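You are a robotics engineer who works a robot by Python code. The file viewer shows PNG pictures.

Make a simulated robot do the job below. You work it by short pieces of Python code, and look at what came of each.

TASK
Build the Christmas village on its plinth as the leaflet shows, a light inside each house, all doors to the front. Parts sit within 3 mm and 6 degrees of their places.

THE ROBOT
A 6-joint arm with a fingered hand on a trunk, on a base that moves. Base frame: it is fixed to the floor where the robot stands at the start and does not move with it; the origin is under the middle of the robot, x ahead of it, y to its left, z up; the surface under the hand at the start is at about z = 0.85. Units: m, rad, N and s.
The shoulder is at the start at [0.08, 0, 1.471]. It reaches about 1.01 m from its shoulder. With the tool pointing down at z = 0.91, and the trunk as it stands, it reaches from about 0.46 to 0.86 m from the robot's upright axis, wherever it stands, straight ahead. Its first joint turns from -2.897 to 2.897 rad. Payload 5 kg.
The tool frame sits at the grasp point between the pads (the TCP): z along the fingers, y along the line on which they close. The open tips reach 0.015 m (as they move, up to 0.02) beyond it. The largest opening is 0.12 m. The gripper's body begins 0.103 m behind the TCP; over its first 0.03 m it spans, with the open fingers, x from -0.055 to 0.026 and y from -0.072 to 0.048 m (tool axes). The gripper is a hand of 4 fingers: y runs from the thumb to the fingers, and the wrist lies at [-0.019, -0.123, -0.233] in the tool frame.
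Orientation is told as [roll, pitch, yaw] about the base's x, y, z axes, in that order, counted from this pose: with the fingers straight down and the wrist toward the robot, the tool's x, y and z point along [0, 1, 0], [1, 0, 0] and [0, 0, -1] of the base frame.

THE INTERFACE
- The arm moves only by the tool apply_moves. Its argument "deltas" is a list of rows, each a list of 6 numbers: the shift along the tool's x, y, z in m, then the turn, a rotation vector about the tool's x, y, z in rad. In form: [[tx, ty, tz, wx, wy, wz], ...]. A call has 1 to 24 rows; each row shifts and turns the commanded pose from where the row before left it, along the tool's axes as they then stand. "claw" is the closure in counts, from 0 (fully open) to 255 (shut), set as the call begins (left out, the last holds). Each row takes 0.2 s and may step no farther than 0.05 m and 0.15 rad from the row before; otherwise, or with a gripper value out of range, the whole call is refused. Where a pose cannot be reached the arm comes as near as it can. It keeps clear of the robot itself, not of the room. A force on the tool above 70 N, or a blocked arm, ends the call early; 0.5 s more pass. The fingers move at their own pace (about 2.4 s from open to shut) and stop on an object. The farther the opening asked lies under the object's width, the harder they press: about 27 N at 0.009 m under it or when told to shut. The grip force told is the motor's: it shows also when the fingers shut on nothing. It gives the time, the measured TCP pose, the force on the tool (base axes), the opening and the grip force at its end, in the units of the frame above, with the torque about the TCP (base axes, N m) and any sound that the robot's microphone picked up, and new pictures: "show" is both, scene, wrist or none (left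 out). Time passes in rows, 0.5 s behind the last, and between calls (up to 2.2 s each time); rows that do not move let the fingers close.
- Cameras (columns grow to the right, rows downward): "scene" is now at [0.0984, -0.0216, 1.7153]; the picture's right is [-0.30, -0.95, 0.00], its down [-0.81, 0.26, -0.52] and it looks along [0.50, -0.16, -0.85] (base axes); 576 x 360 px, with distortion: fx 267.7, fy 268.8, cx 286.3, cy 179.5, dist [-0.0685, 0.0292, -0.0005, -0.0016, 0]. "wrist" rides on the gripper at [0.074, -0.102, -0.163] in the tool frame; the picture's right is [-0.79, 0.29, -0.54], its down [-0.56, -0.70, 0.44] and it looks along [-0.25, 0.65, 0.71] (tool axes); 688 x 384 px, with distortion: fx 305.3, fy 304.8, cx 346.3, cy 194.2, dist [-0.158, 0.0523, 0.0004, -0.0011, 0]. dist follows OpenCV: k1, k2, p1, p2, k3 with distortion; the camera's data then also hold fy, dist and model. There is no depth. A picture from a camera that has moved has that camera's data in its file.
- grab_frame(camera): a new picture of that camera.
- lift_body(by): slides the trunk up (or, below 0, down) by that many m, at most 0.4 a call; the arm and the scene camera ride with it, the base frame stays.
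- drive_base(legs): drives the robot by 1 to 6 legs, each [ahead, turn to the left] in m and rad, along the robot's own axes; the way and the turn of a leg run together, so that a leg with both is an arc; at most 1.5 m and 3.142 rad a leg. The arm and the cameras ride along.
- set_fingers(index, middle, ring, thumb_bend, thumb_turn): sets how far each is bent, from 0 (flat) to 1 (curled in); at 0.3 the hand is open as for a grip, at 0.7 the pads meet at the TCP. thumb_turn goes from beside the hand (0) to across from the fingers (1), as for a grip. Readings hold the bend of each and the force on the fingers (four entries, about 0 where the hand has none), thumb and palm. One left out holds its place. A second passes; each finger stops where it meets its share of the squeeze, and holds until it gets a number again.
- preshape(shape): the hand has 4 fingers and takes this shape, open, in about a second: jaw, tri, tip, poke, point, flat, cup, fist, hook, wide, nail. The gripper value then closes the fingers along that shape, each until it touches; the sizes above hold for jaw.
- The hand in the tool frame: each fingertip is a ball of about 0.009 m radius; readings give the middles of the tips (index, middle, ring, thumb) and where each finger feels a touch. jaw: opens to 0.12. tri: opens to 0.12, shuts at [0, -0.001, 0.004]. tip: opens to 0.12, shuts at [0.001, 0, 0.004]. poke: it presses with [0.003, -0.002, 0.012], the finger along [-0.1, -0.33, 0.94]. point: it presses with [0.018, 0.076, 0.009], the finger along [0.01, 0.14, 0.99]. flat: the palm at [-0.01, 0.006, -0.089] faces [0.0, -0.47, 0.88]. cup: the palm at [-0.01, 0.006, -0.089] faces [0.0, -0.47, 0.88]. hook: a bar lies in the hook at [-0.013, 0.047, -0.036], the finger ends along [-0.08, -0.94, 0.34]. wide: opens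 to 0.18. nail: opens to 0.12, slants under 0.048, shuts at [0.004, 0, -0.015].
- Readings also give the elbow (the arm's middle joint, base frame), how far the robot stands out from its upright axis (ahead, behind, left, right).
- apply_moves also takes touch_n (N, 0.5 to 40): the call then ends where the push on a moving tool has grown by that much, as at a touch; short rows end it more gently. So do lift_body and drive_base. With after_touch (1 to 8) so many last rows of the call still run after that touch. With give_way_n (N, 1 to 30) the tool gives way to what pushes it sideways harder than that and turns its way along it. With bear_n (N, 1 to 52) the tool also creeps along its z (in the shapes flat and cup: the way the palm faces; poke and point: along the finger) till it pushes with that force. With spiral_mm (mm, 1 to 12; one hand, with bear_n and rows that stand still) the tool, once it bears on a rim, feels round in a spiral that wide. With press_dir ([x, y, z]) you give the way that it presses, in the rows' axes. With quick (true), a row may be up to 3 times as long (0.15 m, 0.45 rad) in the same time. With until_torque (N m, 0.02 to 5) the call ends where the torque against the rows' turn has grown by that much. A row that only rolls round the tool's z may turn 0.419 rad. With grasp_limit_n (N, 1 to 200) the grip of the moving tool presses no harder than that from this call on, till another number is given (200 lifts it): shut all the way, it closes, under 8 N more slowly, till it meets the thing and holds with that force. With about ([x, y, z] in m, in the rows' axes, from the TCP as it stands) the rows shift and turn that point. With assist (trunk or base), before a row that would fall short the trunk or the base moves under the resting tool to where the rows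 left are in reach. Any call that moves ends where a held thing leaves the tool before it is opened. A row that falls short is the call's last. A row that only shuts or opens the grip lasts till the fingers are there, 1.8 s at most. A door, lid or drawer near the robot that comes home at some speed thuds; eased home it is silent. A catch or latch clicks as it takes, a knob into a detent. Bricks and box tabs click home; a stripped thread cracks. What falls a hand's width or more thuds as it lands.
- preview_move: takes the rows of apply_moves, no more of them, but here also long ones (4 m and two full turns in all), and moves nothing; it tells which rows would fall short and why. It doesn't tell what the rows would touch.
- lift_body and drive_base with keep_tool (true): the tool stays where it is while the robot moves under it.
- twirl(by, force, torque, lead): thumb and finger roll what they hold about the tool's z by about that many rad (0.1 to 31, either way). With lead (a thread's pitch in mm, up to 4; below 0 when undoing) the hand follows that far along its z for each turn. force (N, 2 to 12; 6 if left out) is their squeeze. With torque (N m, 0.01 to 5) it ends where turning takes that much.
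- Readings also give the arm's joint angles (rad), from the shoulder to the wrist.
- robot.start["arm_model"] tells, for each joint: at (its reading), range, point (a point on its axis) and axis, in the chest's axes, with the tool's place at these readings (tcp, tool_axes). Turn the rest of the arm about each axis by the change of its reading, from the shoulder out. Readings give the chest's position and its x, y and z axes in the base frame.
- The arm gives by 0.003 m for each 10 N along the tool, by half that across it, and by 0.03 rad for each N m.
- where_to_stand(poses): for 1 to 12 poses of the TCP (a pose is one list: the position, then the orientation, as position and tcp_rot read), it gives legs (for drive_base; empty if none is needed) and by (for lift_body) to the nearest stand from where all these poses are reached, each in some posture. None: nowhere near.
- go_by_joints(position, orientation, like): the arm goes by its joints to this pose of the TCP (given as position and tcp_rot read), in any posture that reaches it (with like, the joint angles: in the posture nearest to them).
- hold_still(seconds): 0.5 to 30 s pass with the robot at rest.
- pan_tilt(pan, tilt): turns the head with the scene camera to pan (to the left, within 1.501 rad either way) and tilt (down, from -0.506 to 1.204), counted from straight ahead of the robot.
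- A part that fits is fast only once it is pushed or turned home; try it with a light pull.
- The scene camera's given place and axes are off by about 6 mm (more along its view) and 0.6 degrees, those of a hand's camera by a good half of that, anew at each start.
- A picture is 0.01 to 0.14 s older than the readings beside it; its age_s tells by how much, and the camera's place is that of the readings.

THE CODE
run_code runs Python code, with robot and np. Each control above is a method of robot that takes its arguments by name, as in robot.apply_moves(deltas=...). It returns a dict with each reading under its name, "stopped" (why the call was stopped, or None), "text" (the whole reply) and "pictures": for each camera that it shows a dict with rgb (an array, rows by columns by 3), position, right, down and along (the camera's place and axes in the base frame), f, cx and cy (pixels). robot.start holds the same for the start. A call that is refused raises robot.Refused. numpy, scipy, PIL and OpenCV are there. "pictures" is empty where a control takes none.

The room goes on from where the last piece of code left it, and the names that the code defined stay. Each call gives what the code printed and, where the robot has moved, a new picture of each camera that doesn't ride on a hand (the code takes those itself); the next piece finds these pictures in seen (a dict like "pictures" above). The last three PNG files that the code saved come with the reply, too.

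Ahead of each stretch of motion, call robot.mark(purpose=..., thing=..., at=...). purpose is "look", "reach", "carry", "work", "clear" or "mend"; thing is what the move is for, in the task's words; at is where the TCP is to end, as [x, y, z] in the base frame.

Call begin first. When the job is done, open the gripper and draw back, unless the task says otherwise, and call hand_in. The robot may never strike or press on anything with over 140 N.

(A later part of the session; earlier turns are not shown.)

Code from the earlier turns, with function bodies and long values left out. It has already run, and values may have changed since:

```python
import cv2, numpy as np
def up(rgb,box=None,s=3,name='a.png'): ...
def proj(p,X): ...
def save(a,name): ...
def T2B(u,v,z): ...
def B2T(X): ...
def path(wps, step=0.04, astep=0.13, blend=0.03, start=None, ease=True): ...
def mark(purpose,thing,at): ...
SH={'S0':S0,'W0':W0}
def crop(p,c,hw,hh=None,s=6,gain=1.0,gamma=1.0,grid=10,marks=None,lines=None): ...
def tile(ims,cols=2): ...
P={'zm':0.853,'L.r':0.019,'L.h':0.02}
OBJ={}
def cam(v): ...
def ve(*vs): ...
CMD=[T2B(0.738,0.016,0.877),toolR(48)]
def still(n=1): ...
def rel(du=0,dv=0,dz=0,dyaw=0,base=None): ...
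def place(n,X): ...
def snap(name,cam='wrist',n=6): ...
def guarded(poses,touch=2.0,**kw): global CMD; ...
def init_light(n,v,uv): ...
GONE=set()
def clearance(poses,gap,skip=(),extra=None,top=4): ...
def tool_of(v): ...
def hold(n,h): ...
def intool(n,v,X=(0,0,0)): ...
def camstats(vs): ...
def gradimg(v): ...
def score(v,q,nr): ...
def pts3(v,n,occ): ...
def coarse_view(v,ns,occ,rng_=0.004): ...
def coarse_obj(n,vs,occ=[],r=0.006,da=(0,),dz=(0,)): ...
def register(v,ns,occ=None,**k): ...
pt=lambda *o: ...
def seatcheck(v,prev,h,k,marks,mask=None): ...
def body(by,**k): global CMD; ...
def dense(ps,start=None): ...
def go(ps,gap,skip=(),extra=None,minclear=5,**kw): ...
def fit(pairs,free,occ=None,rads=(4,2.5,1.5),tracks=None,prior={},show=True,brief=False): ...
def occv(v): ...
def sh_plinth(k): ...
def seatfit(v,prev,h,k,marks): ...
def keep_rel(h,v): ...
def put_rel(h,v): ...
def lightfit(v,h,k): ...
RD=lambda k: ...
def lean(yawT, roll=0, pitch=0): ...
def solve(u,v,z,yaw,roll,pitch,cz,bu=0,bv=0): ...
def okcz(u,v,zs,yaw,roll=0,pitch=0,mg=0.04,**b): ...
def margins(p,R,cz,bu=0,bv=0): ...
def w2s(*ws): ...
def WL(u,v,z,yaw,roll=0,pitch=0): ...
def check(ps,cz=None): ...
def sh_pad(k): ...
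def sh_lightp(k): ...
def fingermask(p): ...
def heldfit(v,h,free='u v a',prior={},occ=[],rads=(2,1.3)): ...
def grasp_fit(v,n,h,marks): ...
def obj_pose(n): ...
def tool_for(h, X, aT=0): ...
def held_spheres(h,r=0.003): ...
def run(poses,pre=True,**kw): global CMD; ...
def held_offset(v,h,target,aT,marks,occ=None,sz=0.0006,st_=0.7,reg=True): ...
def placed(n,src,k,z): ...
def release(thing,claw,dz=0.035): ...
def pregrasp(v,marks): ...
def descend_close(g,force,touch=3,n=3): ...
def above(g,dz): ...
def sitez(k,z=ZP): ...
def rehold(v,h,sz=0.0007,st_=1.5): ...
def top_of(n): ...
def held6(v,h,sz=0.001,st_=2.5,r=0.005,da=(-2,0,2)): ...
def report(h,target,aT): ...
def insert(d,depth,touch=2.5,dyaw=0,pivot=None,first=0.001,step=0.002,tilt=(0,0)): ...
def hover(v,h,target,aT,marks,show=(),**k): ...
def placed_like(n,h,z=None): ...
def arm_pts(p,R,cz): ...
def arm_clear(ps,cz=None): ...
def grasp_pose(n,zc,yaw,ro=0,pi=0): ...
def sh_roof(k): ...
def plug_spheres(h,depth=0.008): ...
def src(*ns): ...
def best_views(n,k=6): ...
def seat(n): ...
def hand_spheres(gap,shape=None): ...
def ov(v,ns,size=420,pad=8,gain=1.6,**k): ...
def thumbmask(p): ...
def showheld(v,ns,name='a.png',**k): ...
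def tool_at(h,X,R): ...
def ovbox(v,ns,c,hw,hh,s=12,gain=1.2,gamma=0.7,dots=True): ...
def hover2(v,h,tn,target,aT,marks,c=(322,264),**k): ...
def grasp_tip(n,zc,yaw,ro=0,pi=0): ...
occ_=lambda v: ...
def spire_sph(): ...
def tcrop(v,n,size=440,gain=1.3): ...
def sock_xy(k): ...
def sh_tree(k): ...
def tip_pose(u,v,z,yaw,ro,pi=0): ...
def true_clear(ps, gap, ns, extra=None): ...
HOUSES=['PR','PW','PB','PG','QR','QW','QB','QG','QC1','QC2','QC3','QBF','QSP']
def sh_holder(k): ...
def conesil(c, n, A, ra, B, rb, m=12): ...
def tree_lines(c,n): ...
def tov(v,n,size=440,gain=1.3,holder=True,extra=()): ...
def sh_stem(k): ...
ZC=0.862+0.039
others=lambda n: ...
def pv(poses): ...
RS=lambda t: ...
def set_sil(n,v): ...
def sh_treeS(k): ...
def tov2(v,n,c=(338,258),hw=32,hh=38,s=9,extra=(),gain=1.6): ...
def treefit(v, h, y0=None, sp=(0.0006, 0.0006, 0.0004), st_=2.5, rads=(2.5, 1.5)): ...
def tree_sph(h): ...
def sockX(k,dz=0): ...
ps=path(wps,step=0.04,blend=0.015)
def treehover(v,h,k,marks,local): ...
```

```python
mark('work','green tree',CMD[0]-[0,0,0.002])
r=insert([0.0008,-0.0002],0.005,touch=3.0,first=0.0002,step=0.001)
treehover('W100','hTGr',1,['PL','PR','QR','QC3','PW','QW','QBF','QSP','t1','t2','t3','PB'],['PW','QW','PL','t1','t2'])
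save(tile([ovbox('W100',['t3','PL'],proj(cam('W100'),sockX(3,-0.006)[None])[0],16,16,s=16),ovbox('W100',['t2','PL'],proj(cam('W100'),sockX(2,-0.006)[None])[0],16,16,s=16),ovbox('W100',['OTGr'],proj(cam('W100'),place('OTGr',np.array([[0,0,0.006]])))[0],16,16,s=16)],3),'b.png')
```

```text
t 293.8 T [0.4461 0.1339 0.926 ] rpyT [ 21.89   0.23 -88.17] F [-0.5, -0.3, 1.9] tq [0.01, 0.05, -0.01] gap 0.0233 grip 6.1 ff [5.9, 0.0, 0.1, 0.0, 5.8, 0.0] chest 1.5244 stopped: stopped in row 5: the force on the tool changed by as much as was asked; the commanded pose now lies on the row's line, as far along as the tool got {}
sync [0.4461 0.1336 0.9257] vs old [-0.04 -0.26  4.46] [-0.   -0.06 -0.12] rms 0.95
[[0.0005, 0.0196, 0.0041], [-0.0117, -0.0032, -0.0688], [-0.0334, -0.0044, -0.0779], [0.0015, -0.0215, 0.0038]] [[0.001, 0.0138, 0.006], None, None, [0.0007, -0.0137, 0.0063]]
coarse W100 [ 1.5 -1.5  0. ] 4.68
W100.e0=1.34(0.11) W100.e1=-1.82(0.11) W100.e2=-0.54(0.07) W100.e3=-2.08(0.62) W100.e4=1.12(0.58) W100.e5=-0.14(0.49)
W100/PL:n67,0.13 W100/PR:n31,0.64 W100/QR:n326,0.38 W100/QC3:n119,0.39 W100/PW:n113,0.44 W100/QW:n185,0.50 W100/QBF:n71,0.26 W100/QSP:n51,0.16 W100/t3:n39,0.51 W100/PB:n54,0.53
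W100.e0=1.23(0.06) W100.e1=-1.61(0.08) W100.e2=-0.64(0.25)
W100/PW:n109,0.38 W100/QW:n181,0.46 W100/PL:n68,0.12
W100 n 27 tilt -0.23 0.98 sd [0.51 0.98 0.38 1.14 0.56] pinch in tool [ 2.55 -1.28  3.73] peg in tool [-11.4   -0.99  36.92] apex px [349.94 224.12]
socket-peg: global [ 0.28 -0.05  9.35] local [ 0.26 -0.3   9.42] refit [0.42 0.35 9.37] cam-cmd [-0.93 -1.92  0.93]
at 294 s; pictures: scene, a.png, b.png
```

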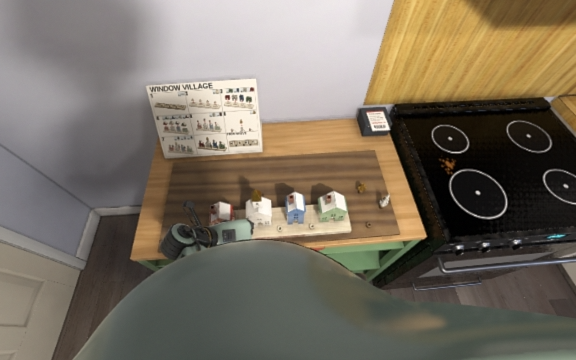

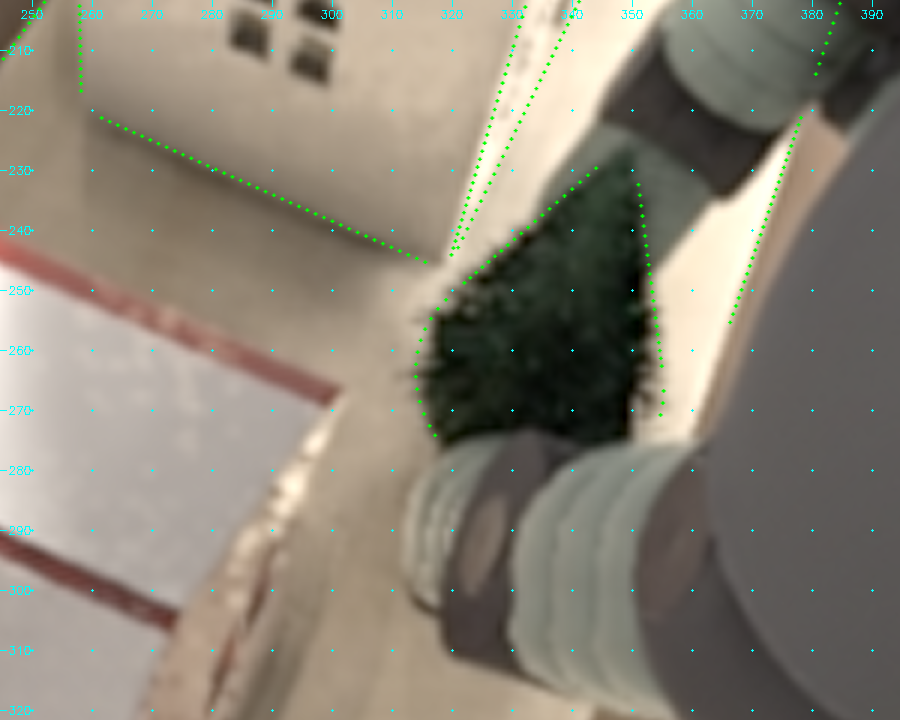

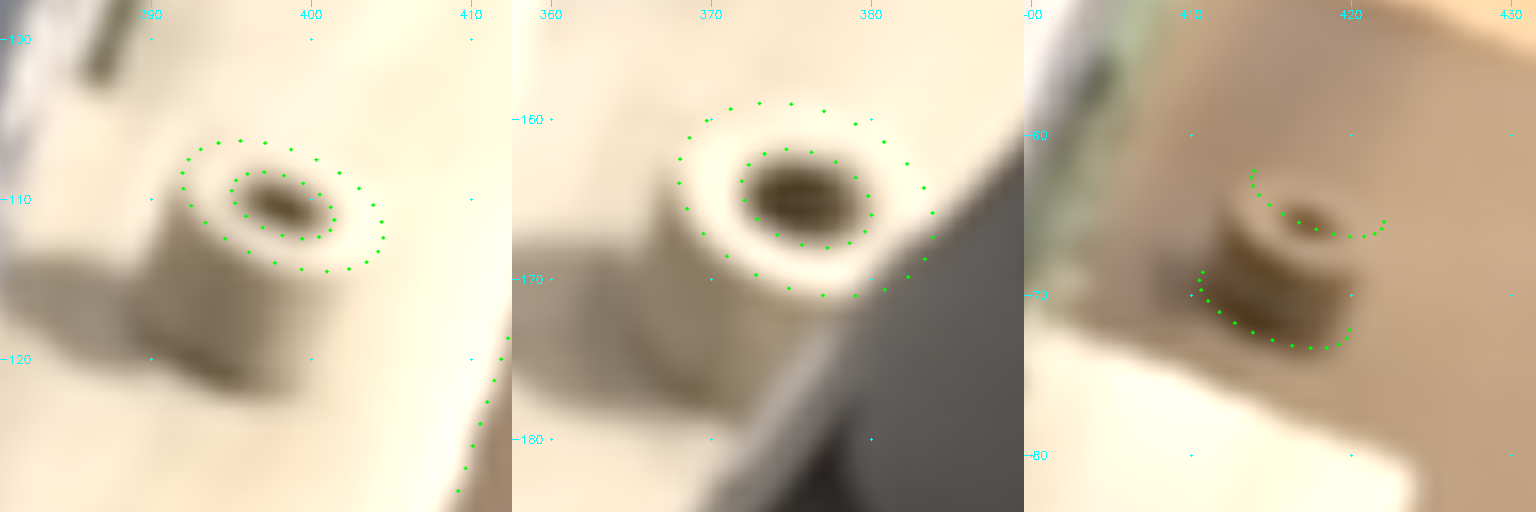

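```python
mark('clear','green tree',CMD[0]+T2B(-0.02,0,0.035))
run(still(1),claw=158)
TIGHT=None
snap('W101',n=10);SH['W101']['tight']=SH['W94']['tight']
MT=['PL','PR','QR','QC3','PW','QW','QBF','QSP','t2','t3','PB']
register('W101',MT)
put_rel('hTGr','W101');set_sil('hTGr','W101');print(B2T(place('hTGr',np.zeros(3))))
save(tile([ovbox('W101',['hTGr','t1'],(336,262),30,38,s=10,gain=1.3),ovbox('W101',[],(336,262),30,38,s=10,gain=1.3,dots=False),ovbox('W94',[],(336,262),30,38,s=10,gain=1.5,dots=False)],3),'a.png')
```

```text
t 295.5 T [0.4463 0.134  0.9255] rpyT [ 21.89   0.23 -88.17] F [-0.6, 0.0, 0.3] tq [0.03, 0.01, 0.01] gap 0.0443 grip 0.0 ff [0.0, 0.0, 0.0, 0.0, 0.0, 0.0] chest 1.5244 stopped: None {}
coarse W101 [ 2.  -1.5 -1. ] 4.7
W101.e0=1.74(0.13) W101.e1=-1.83(0.12) W101.e2=-0.88(0.09) W101.e3=-1.46(0.66) W101.e4=0.96(0.62) W101.e5=0.24(0.65)
W101/PL:n67,0.17 W101/PR:n33,0.46 W101/QR:n324,0.34 W101/QC3:n118,0.38 W101/PW:n114,0.49 W101/QW:n114,0.60 W101/QBF:n30,0.68 W101/QSP:n14,0.79 W101/t3:n40,0.59 W101/PB:n49,0.47
[0.44833021 0.1334507  0.88503415]
at 296 s; pictures: scene, a.png
```

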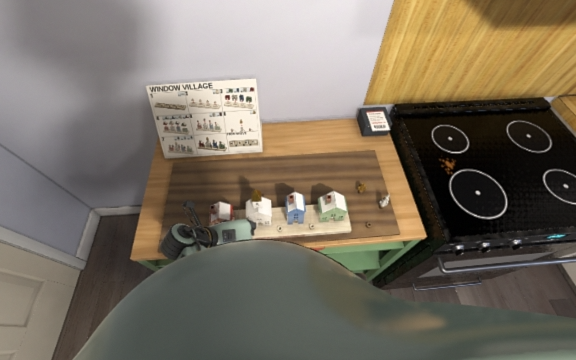

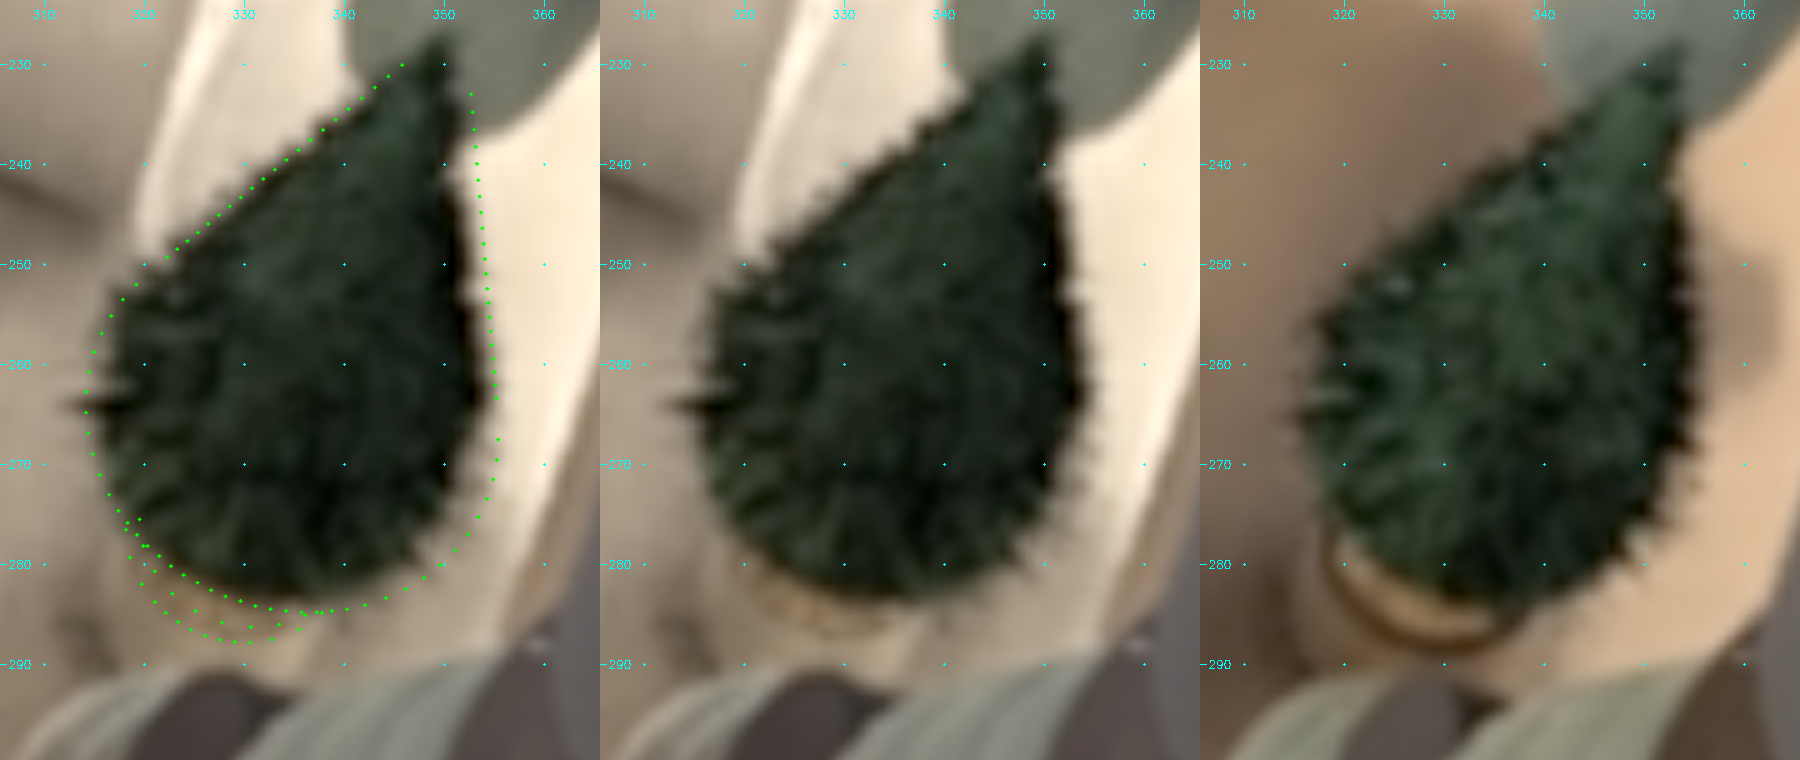

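```python
OBJ['XGr']=('tree','TGr');s=sock_xy(1);P['XGr.u'],P['XGr.v'],P['XGr.a'],P['XGr.z']=s[0],s[1],0,0.885
OBJ['OTGr']=('holder','HO')
gT=tip_pose(P['TSi.u'],P['TSi.v'],ZC,-88,-18);pre=above(gT,0.03)
c0=B2T(CMD[0])
w_clear=[WL(0.438,c0[1],0.95,-88,-22),WL(0.419,c0[1]-0.004,0.963,-88,-22)]
w_reach=[WL(0.420,0.02,0.965,-88,-14),WL(0.424,-0.22,0.962,-88,-13),WL(0.46,-0.375,0.95,-88,-17),WL(0.50,B2T(gT[0])[1],0.94,-88,-18),pre]
pc=path(w_clear,step=0.018,blend=0.008);pr=path(w_reach,start=pc[-1],step=0.044,blend=0.02)
ALL=HOUSES+['XGr','TSi','TGo','t2','t3','PL']
print(len(pc),len(pr),pv(pc+pr),check(pc+pr),arm_clear(pc+pr))
for p in pc+pr: print(np.round(B2T(p[0]),3),true_clear([p],0.045,ALL)[:2])
print(true_clear(dense(pc+pr),0.045,ALL))
```

```text
4 14 ok (0.037, 0.1693) [('QC2', 65), ('QG', 76)]
[0.443 0.134 0.934] [('PW', np.float64(8.1)), ('XGr', np.float64(9.9))]
[0.437 0.133 0.949] [('PW', np.float64(14.3)), ('XGr', np.float64(14.9))]
[0.425 0.131 0.959] [('XGr', np.float64(21.5)), ('PW', np.float64(26.3))]
[0.419 0.13  0.963] [('XGr', np.float64(25.5)), ('PW', np.float64(32.3))]
[0.419 0.106 0.963] [('XGr', np.float64(14.9)), ('QW', np.float64(31.7))]
[0.42  0.062 0.964] [('QW', np.float64(30.8)), ('PW', np.float64(31.0))]
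[0.42  0.019 0.965] [('QB', np.float64(30.7)), ('PB', np.float64(32.6))]
[ 0.421 -0.025  0.964] [('QB', np.float64(29.6)), ('PB', np.float64(30.7))]
[ 0.421 -0.068  0.964] [('PB', np.float64(33.5)), ('QB', np.float64(34.7))]
[ 0.422 -0.112  0.963] [('QG', np.float64(26.3)), ('PG', np.float64(28.6))]
[ 0.423 -0.155  0.963] [('QG', np.float64(26.2)), ('PG', np.float64(27.6))]
[ 0.424 -0.199  0.962] [('QG', np.float64(26.0)), ('PG', np.float64(27.1))]
[ 0.429 -0.242  0.96 ] [('QG', np.float64(23.9)), ('PG', np.float64(24.8))]
[ 0.439 -0.284  0.957] [('QG', np.float64(22.7)), ('PG', np.float64(26.4))]
[ 0.449 -0.326  0.954] [('QG', np.float64(46.4)), ('PG', np.float64(51.7))]
[ 0.46  -0.366  0.95 ] [('TSi', np.float64(36.8)), ('QG', np.float64(77.7))]
[ 0.495 -0.383  0.941] [('TSi', np.float64(17.8)), ('TGo', np.float64(80.2))]
[ 0.513 -0.385  0.935] [('TSi', np.float64(12.4)), ('TGo', np.float64(63.0))]
[('PW', np.float64(7.2)), ('XGr', np.float64(9.1)), ('PR', np.float64(10.6))]
at 296 s; pictures: scene
```

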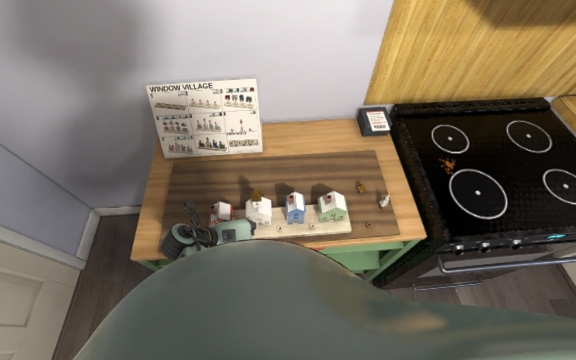

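```python
run(pc)
snap('W102',n=10)
mark('reach','silver tree',gT[0])
run(pr)
LM2=['OTGo','PL','PG','QG']
err=pregrasp('W103',LM2)
save(tile([tov('W103','TSi',size=600),ovbox('W102',['XGr','t1'],(290,268),40,40,s=8,dots=False)]),'b.png')
```

```text
t 296.8 T [0.4187 0.1295 0.9624] rpyT [ 21.89   0.23 -88.17] F [0.1, 0.2, -0.1] tq [-0.02, 0.03, 0.01] gap 0.0446 grip 0.0 ff [0.0, 0.0, 0.0, 0.0, 0.0, 0.0] chest 1.5244 stopped: None {}
t 300.1 T [ 0.5136 -0.3825  0.9336] rpyT [ 17.82   0.17 -87.88] F [0.6, -0.3, -0.6] tq [-0.04, -0.03, 0.01] gap 0.0446 grip 0.1 ff [0.1, 0.1, 0.1, 0.0, 0.1, 0.0] chest 1.5244 stopped: None {}
coarse W103 [3. 0. 2.] 2.88
W103.e0=-0.06(0.52) W103.e1=-0.31(0.45) W103.e2=0.13(0.56) W103.e3=0.48(1.36) W103.e4=0.00(1.42) W103.e5=0.24(1.45)
W103/OTGo:n9,0.51
tool error [ 0.23  0.6  -1.39] [0.17 0.04 0.11]
at 300 s; pictures: scene, a.png, b.png
```

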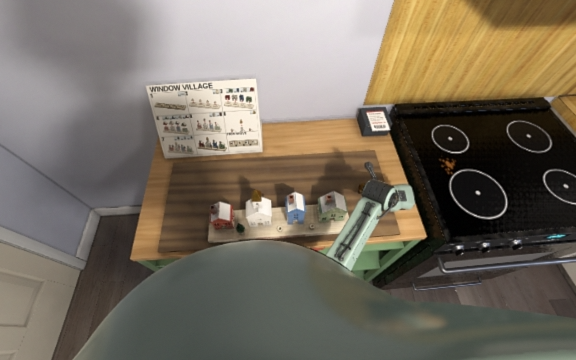

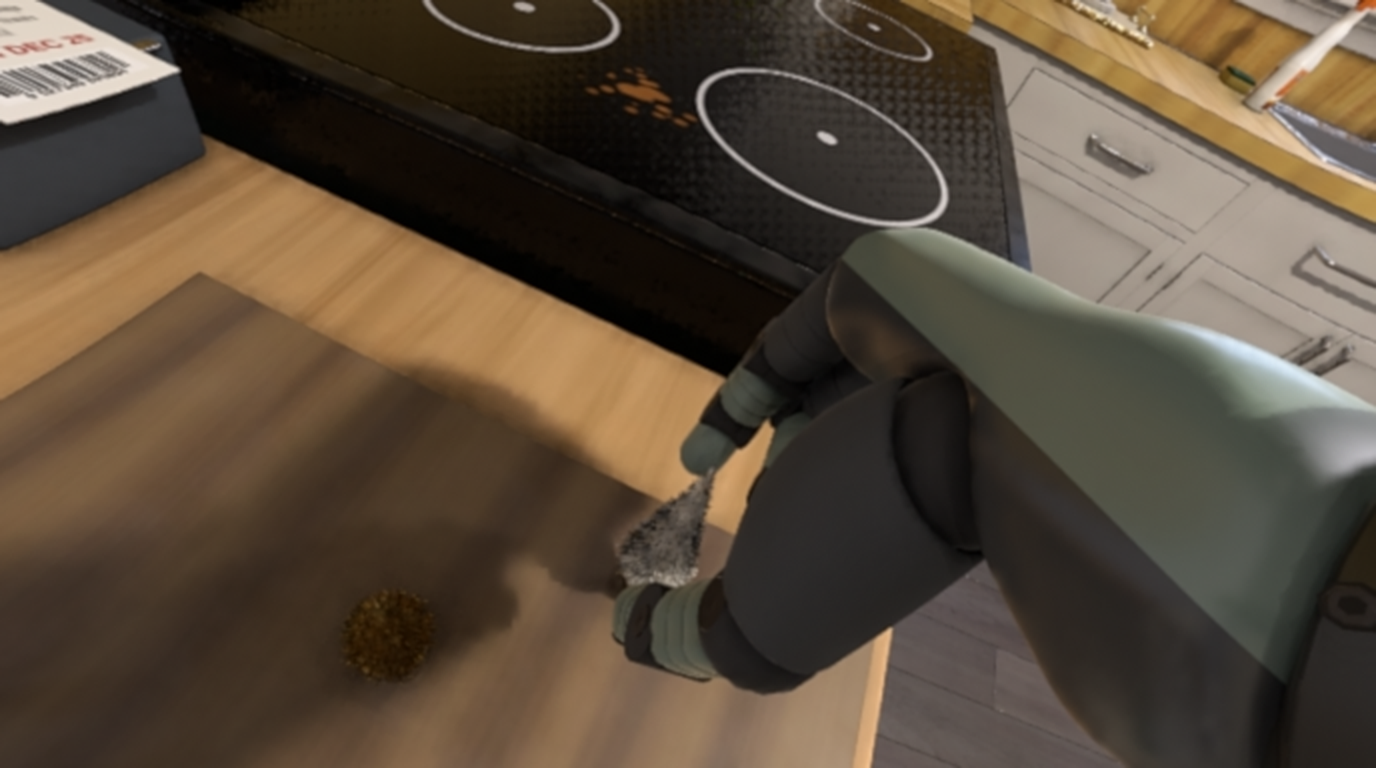

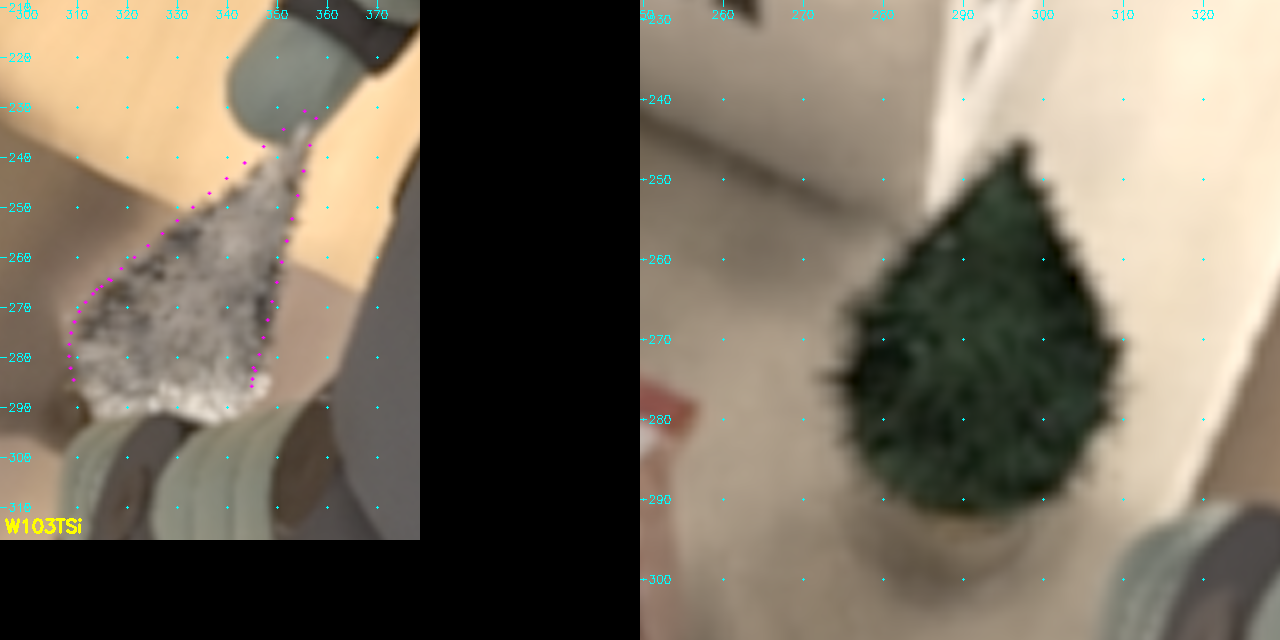

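```python
def tree_upright(v,n,h,tight=None,free=()):
    OBJ[h]=('treeS',n)
    if h+'.u' not in P:
        for k in 'uva': P[h+'.'+k]=P[n+'.'+k]
    P[h+'.z']=0.862;P[h+'.tx']=P[h+'.ty']=0.;set_sil(h,v);SH[v]['tight']=SH['W94']['tight'];SH[v]['heldmode']=True
    fit([(v,h)],[h+'.u',h+'.v']+list(free),occ=[],rads=(3,2,1.5),prior={n+'.r':(0.0144,0.0005),n+'.ra':(0.0003,0.0005)});SH[v]['heldmode']=False
tree_upright('W103','TSi','hTSi')
tp,tR=tool_of('W103');err=B2T(tp-CMD[0]);print(err,P['TSi.u'],P['TSi.v'])
gT=tip_pose(P['hTSi.u']-err[0]*0.7,P['hTSi.v']-err[1]*0.7,ZC+0.0005,-88,-18)
r=guarded(path([gT],step=0.005,ease=False),3);assert not r['stopped']
snap('W104',n=10)
r=run(still(3),claw=255,grasp_limit_n=6);print(r['fingertips'],r.get('touch'))
snap('W105',n=10);cam('W104');cam('W105')
for k0,k1 in zip(ve('W104'),ve('W105')): P[k0]=P[k1]=0.
tree_upright('W104','TSi','hTSi',free=('TSi.r','TSi.ra'));keep_rel('hTSi','W104');GONE.add('TSi')
im0=tov2('W104','hTSi',c=(345,245),hw=38,hh=52,s=7,gain=1.2)
TIGHT=SH['W95']['tight']
treefit('W104','hTSi');treefit('W105','hTSi')
save(tile([im0,tov2('W105','hTSi',c=(345,245),hw=38,hh=52,s=7,gain=1.2)]),'a.png')
```

```text
hTSi.u=514.07(0.16) hTSi.v=-383.22(0.40)
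W103/hTSi:n39,0.35
[ 0.00023262  0.00059793 -0.00139272] 0.5148857204007785 -0.38349282118844696
t 301.7 T [ 0.5134 -0.384   0.9033] rpyT [ 18.05   0.23 -87.77] F [-0.7, -1.3, -0.1] tq [0.0, -0.03, 0.0] gap 0.0446 grip 0.1 ff [0.0, 0.0, 0.1, 0.1, 0.1, 0.0] chest 1.5244 stopped: None {}
[[-0.0004, 0.0318, 0.0056], [-0.0107, -0.0048, -0.0566], [-0.0328, -0.0078, -0.0649], [0.0005, -0.0327, 0.0036]] None
t 303.6 T [ 0.5132 -0.3839  0.9033] rpyT [ 18.05   0.23 -87.77] F [-0.2, -0.1, 1.6] tq [0.0, -0.01, 0.02] gap 0.0216 grip 6.0 ff [6.6, 0.1, 0.1, 0.0, 6.6, 0.0] chest 1.5244 stopped: None {}
[[0.0008, 0.0211, 0.0047], [-0.0112, -0.0038, -0.0665], [-0.0332, -0.007, -0.0744], [-0.0001, -0.0232, 0.0038]] [[0.0008, 0.0138, 0.006], None, None, [0.0012, -0.0158, 0.0062]]
hTSi.u=514.57(0.14) hTSi.v=-382.44(0.31) TSi.r=14.39(0.20) TSi.ra=0.19(0.25)
W104/hTSi:n63,0.53
W104 n 62 tilt -0.63 0.32 sd [0.3  0.56 0.38 0.74 0.27] pinch in tool [ 0.86 -2.17  3.46] peg in tool [-10.46  -1.68  37.63] apex px [371.86 205.73]
W105 n 43 tilt -0.43 1.49 sd [0.4  0.93 0.38 1.01 0.34] pinch in tool [ 0.84 -2.65  3.61] peg in tool [-11.15  -2.32  37.55] apex px [369.08 205.11]
at 304 s; pictures: scene, a.png
```

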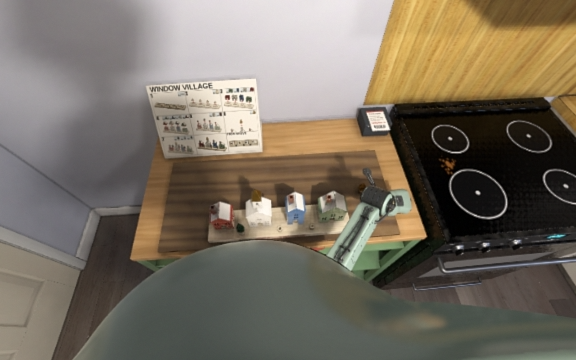

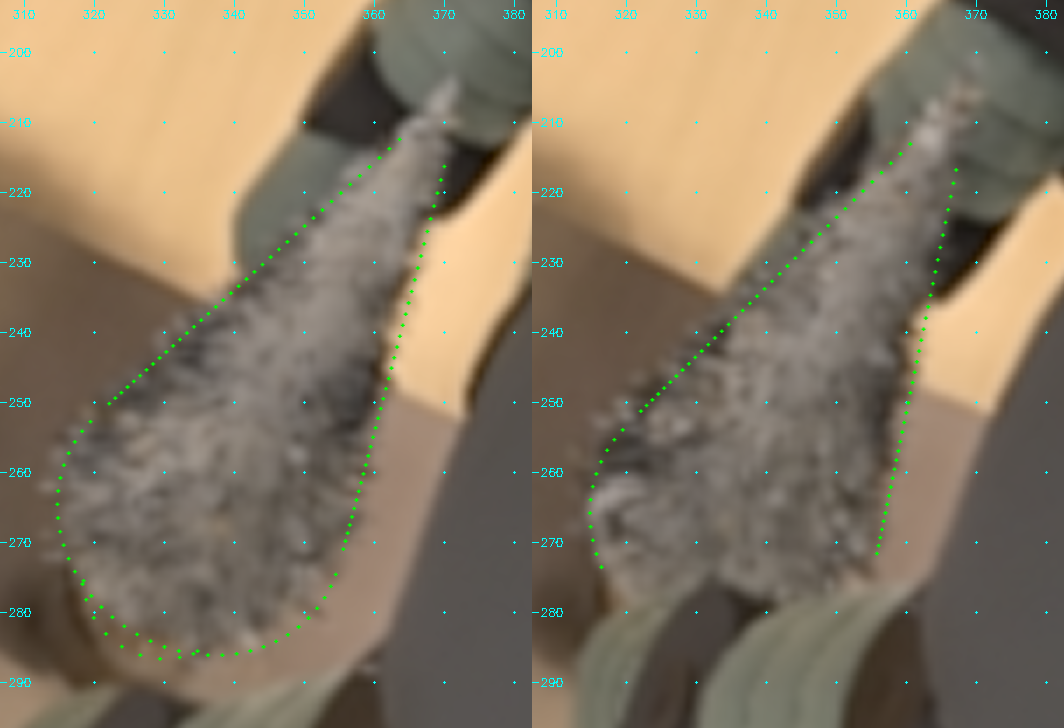

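```python
P['hTSi.v']-=0.0002;keep_rel('hTSi','W105');OBJ['OTSi']=('holder','HO')
goal=tool_at('hTSi',sockX(2,0.003),lean(-89,-19,0));goal=(goal[0]+T2B(0,0.0015,0),goal[1]);print(B2T(goal[0]))
up_=[rel(dz=z) for z in (0.004,0.011,0.019,0.029)]
wps=[WL(0.495,-0.365,0.952,-88,-17),WL(0.44,-0.29,0.957,-88,-15),WL(0.424,-0.20,0.957,-88,-14),WL(0.424,-0.045,0.957,-88,-15),WL(0.430,-0.014,0.954,-89,-18),above(goal,0.006),goal]
ps=up_+path(wps,start=up_[-1],step=0.04,blend=0.015)
ALL=HOUSES+['XGr','TGo','t2','t3','PL']
print(len(ps),pv(ps),check(ps),arm_clear(ps),true_clear(dense(ps),0.026,ALL,extra=tree_sph('hTSi')))
cl=[true_clear([p],0.026,ALL,extra=tree_sph('hTSi'))[0] for p in ps];print(cl)
assert pv(ps)=='ok' and min(c[1] for c in cl[:-1])>9
mark('carry','silver tree',goal[0]-[0,0,0.0145])
run(ps)
M2=['PL','PW','QW','QBF','QSP','PB','QB','QC1','t3','PG','QG','QC2'];L2=['PB','QB','PL','t3']
treehover('W106','hTSi',2,M2,L2)
```

```text
[0.44644684 0.00094825 0.94162898]
16 ok (0.29, 0.1529) [('QC2', 44), ('QG', 59)] [('t2', np.float64(3.0)), ('PB', np.float64(6.4)), ('PW', np.float64(8.4))]
[('TGo', np.float64(60.4)), ('TGo', np.float64(61.6)), ('TGo', np.float64(63.9)), ('TGo', np.float64(67.5)), ('TGo', np.float64(76.4)), ('QG', np.float64(57.0)), ('QG', np.float64(36.3)), ('QG', np.float64(23.6)), ('QG', np.float64(16.6)), ('QG', np.float64(21.7)), ('QG', np.float64(21.8)), ('t3', np.float64(24.4)), ('PB', np.float64(24.0)), ('PB', np.float64(22.9)), ('t2', np.float64(12.0)), ('t2', np.float64(3.0))]
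t 307.3 T [0.4457 0.0015 0.9416] rpyT [ 1.885e+01  6.000e-02 -8.897e+01] F [0.0, -0.5, -0.5] tq [0.01, -0.03, 0.0] gap 0.0217 grip 6.4 ff [6.5, 0.0, 0.0, 0.1, 6.3, 0.0] chest 1.5244 stopped: None {}
coarse W106 [ 0.5 -0.5  0. ] 4.41
W106.e0=0.30(0.05) W106.e1=-0.56(0.06) W106.e2=0.31(0.05) W106.e3=0.49(0.41) W106.e4=2.53(0.33) W106.e5=0.61(0.51)
W106/PL:n37,0.42 W106/PW:n66,0.78 W106/QW:n216,0.41 W106/QBF:n80,0.49 W106/QSP:n317,0.39 W106/PB:n72,0.32 W106/QB:n164,0.34 W106/QC1:n73,0.81 W106/PG:n28,0.60 W106/QG:n99,0.23 W106/QC2:n43,0.65
W106.e0=0.18(0.07) W106.e1=-0.68(0.09) W106.e2=0.26(0.31)
W106/PB:n71,0.45 W106/QB:n162,0.30 W106/PL:n37,0.23
W106 n 41 tilt -2.03 0.98 sd [0.41 0.88 0.39 0.99 0.38] pinch in tool [ 1.25 -2.44  3.79] peg in tool [-10.98  -1.16  37.63] apex px [366.56 206.8 ]
socket-peg: global [ 0.76  0.17 -5.24] local [ 0.6   0.19 -5.32] refit [ 0.39  1.17 -5.3 ] cam-cmd [-0.49 -1.74  0.32]
at 307 s; pictures: scene, a.png, b.png
```

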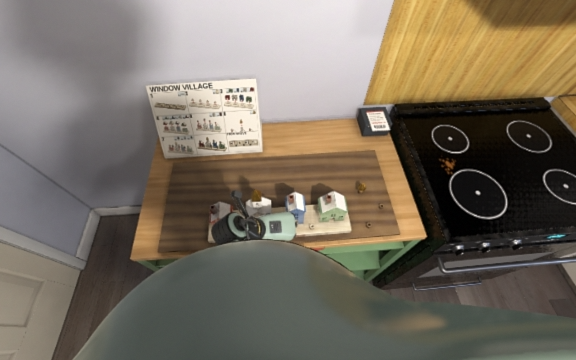

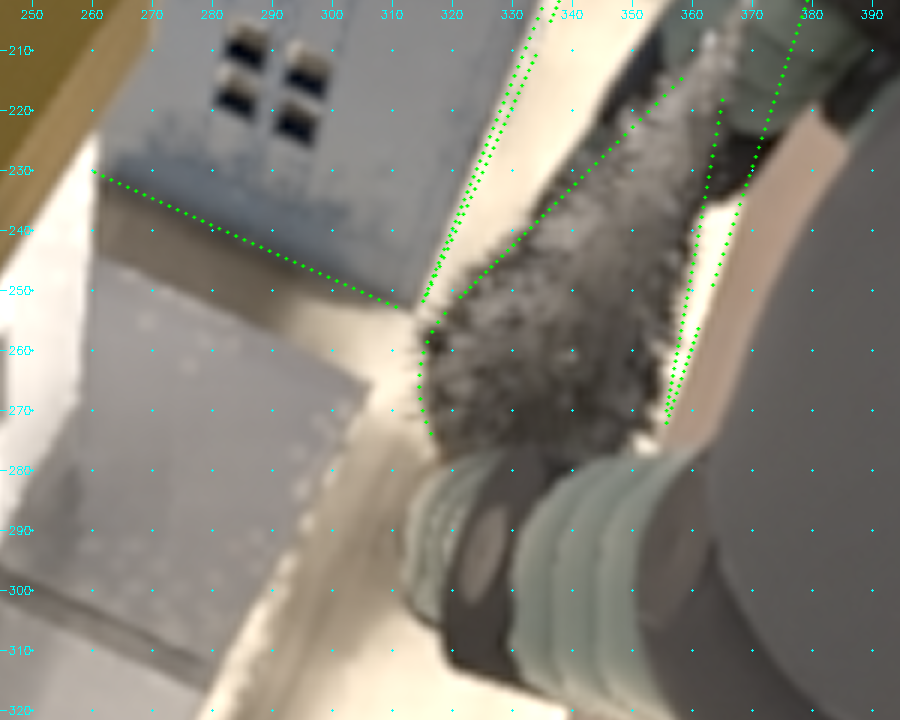

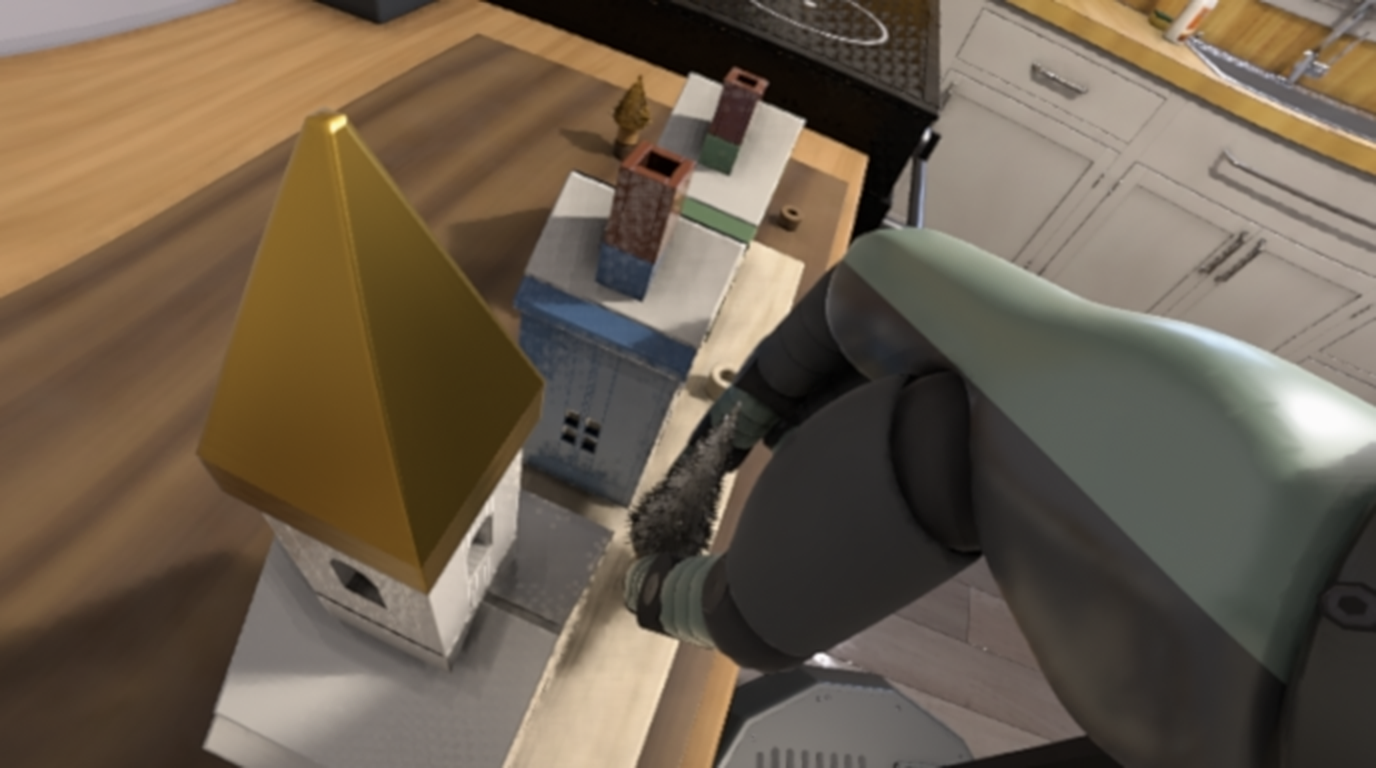

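```python
snap('S106',cam='scene',n=8);c=cam('S106');k=cam('W106')
print('cam',np.round(B2T(k['position']),4),'apex',np.round(B2T(place('QSP',np.array([0,0,0.049]))),4))
q=proj(c,np.array([k['position'],place('QSP',np.array([0,0,0.049]))]));print(q)
im=crop(c,np.array([255,215]),45,35,s=11,gamma=0.7,gain=1.2,grid=10);o=np.array([210,180])
for x in q: cv2.circle(im,tuple(int(t) for t in (x-o+0.5)*11),5,(255,0,255),-1)
save(im,'a.png')
save(tile([ovbox(v,[],(352,228),28,32,s=10,gain=1.4,dots=False) for v in ['W104','W105','W106']],3),'b.png')
```

```text
cam [0.4615 0.1003 1.1195] apex [0.4953 0.066  1.0922]
[[240.78907666 195.96861401]
 [254.16182218 189.40904473]]
at 307 s; pictures: a.png, b.png
```

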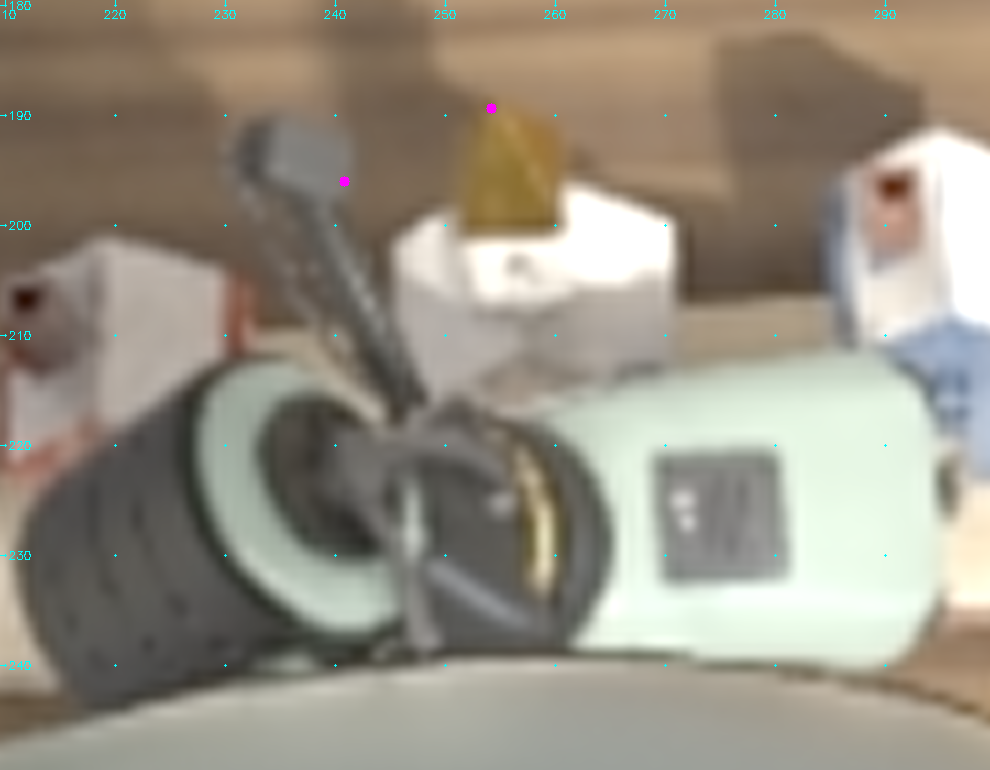

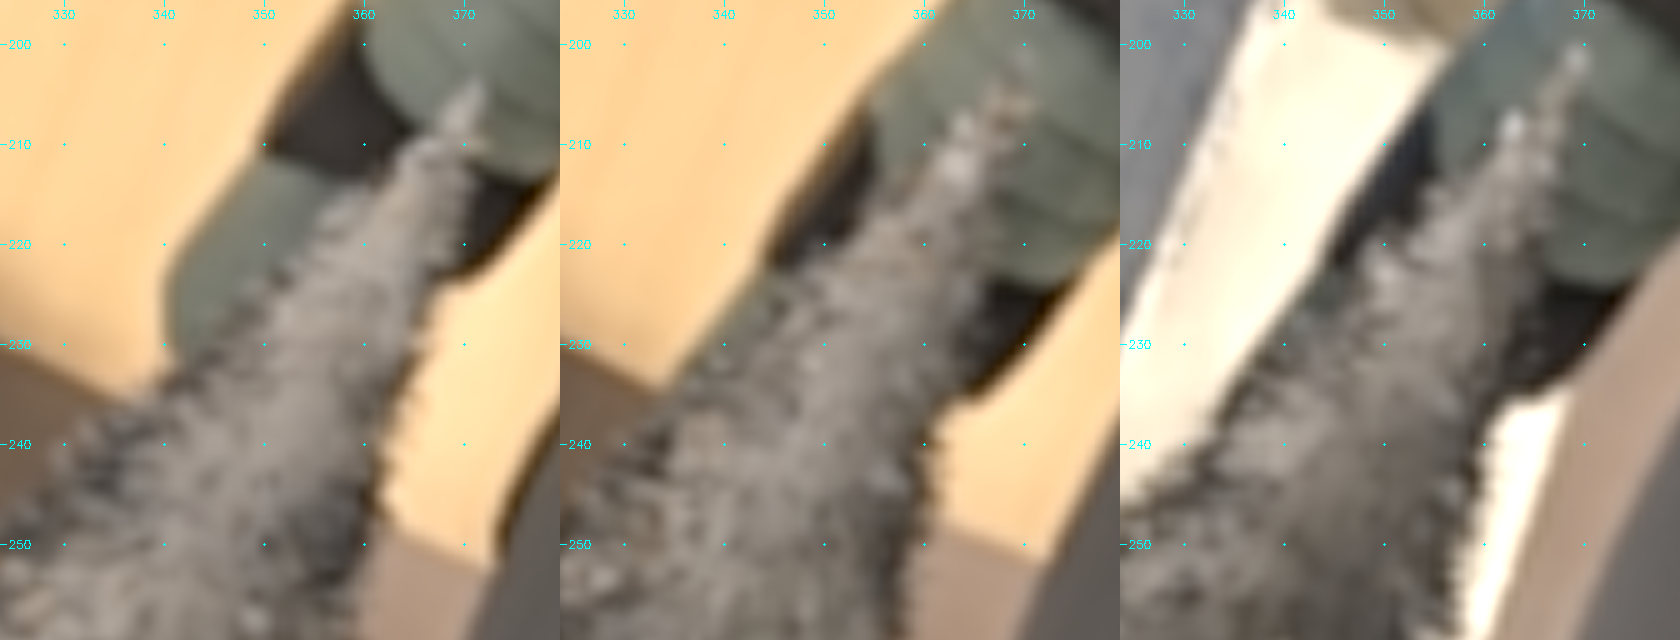

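```python
r=insert([0.0009,0.0001],0.019,touch=2.5,first=0.001,step=0.0015)
treehover('W107','hTSi',2,M2,L2)
```

```text
t 310.4 T [4.449e-01 9.000e-04 9.254e-01] rpyT [ 18.85   0.17 -88.86] F [-0.2, -0.5, 1.4] tq [-0.04, 0.02, 0.0] gap 0.022 grip 6.0 ff [6.9, 0.0, 0.0, 0.1, 6.7, 0.0] chest 1.5244 stopped: stopped in row 13: the force on the tool changed by as much as was asked; the commanded pose now lies on the row's line, as far along as the tool got {}
sync [0.4466 0.001  0.9261] vs old [-0.73 -0.07  3.45] [0.02 0.04 0.05] rms 0.92
[[0.0011, 0.0197, 0.0049], [-0.0113, -0.0028, -0.0685], [-0.0336, -0.0054, -0.0775], [-0.0001, -0.0232, 0.0038]] [[0.0008, 0.0141, 0.0055], None, None, [0.0011, -0.016, 0.0061]]
coarse W107 [ 0.  -0.5  1. ] 4.37
W107.e0=-0.46(0.03) W107.e1=-0.52(0.05) W107.e2=1.27(0.04) W107.e3=-0.97(0.38) W107.e4=2.43(0.30) W107.e5=0.06(0.47)
W107/PL:n37,0.37 W107/PW:n74,0.91 W107/QW:n239,0.46 W107/QBF:n104,0.40 W107/QSP:n376,0.44 W107/PB:n78,0.33 W107/QB:n183,0.48 W107/QC1:n80,0.94 W107/PG:n31,0.43 W107/QG:n98,0.37 W107/QC2:n46,0.57
W107.e0=-0.64(0.07) W107.e1=-0.65(0.09) W107.e2=0.93(0.29)
W107/PB:n75,0.48 W107/QB:n177,0.39 W107/PL:n35,0.13
W107 n 39 tilt -2.59 0.85 sd [0.4  1.   0.39 0.99 0.34] pinch in tool [ 1.73 -2.01  3.86] peg in tool [-10.43  -0.26  37.7 ] apex px [365.69 207.08]
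socket-peg: global [ 1.09  0.2  10.22] local [0.88 0.01 9.92] refit [0.12 1.89 9.83] cam-cmd [-0.94 -1.72  0.63]
at 310 s; pictures: scene, a.png, b.png
```

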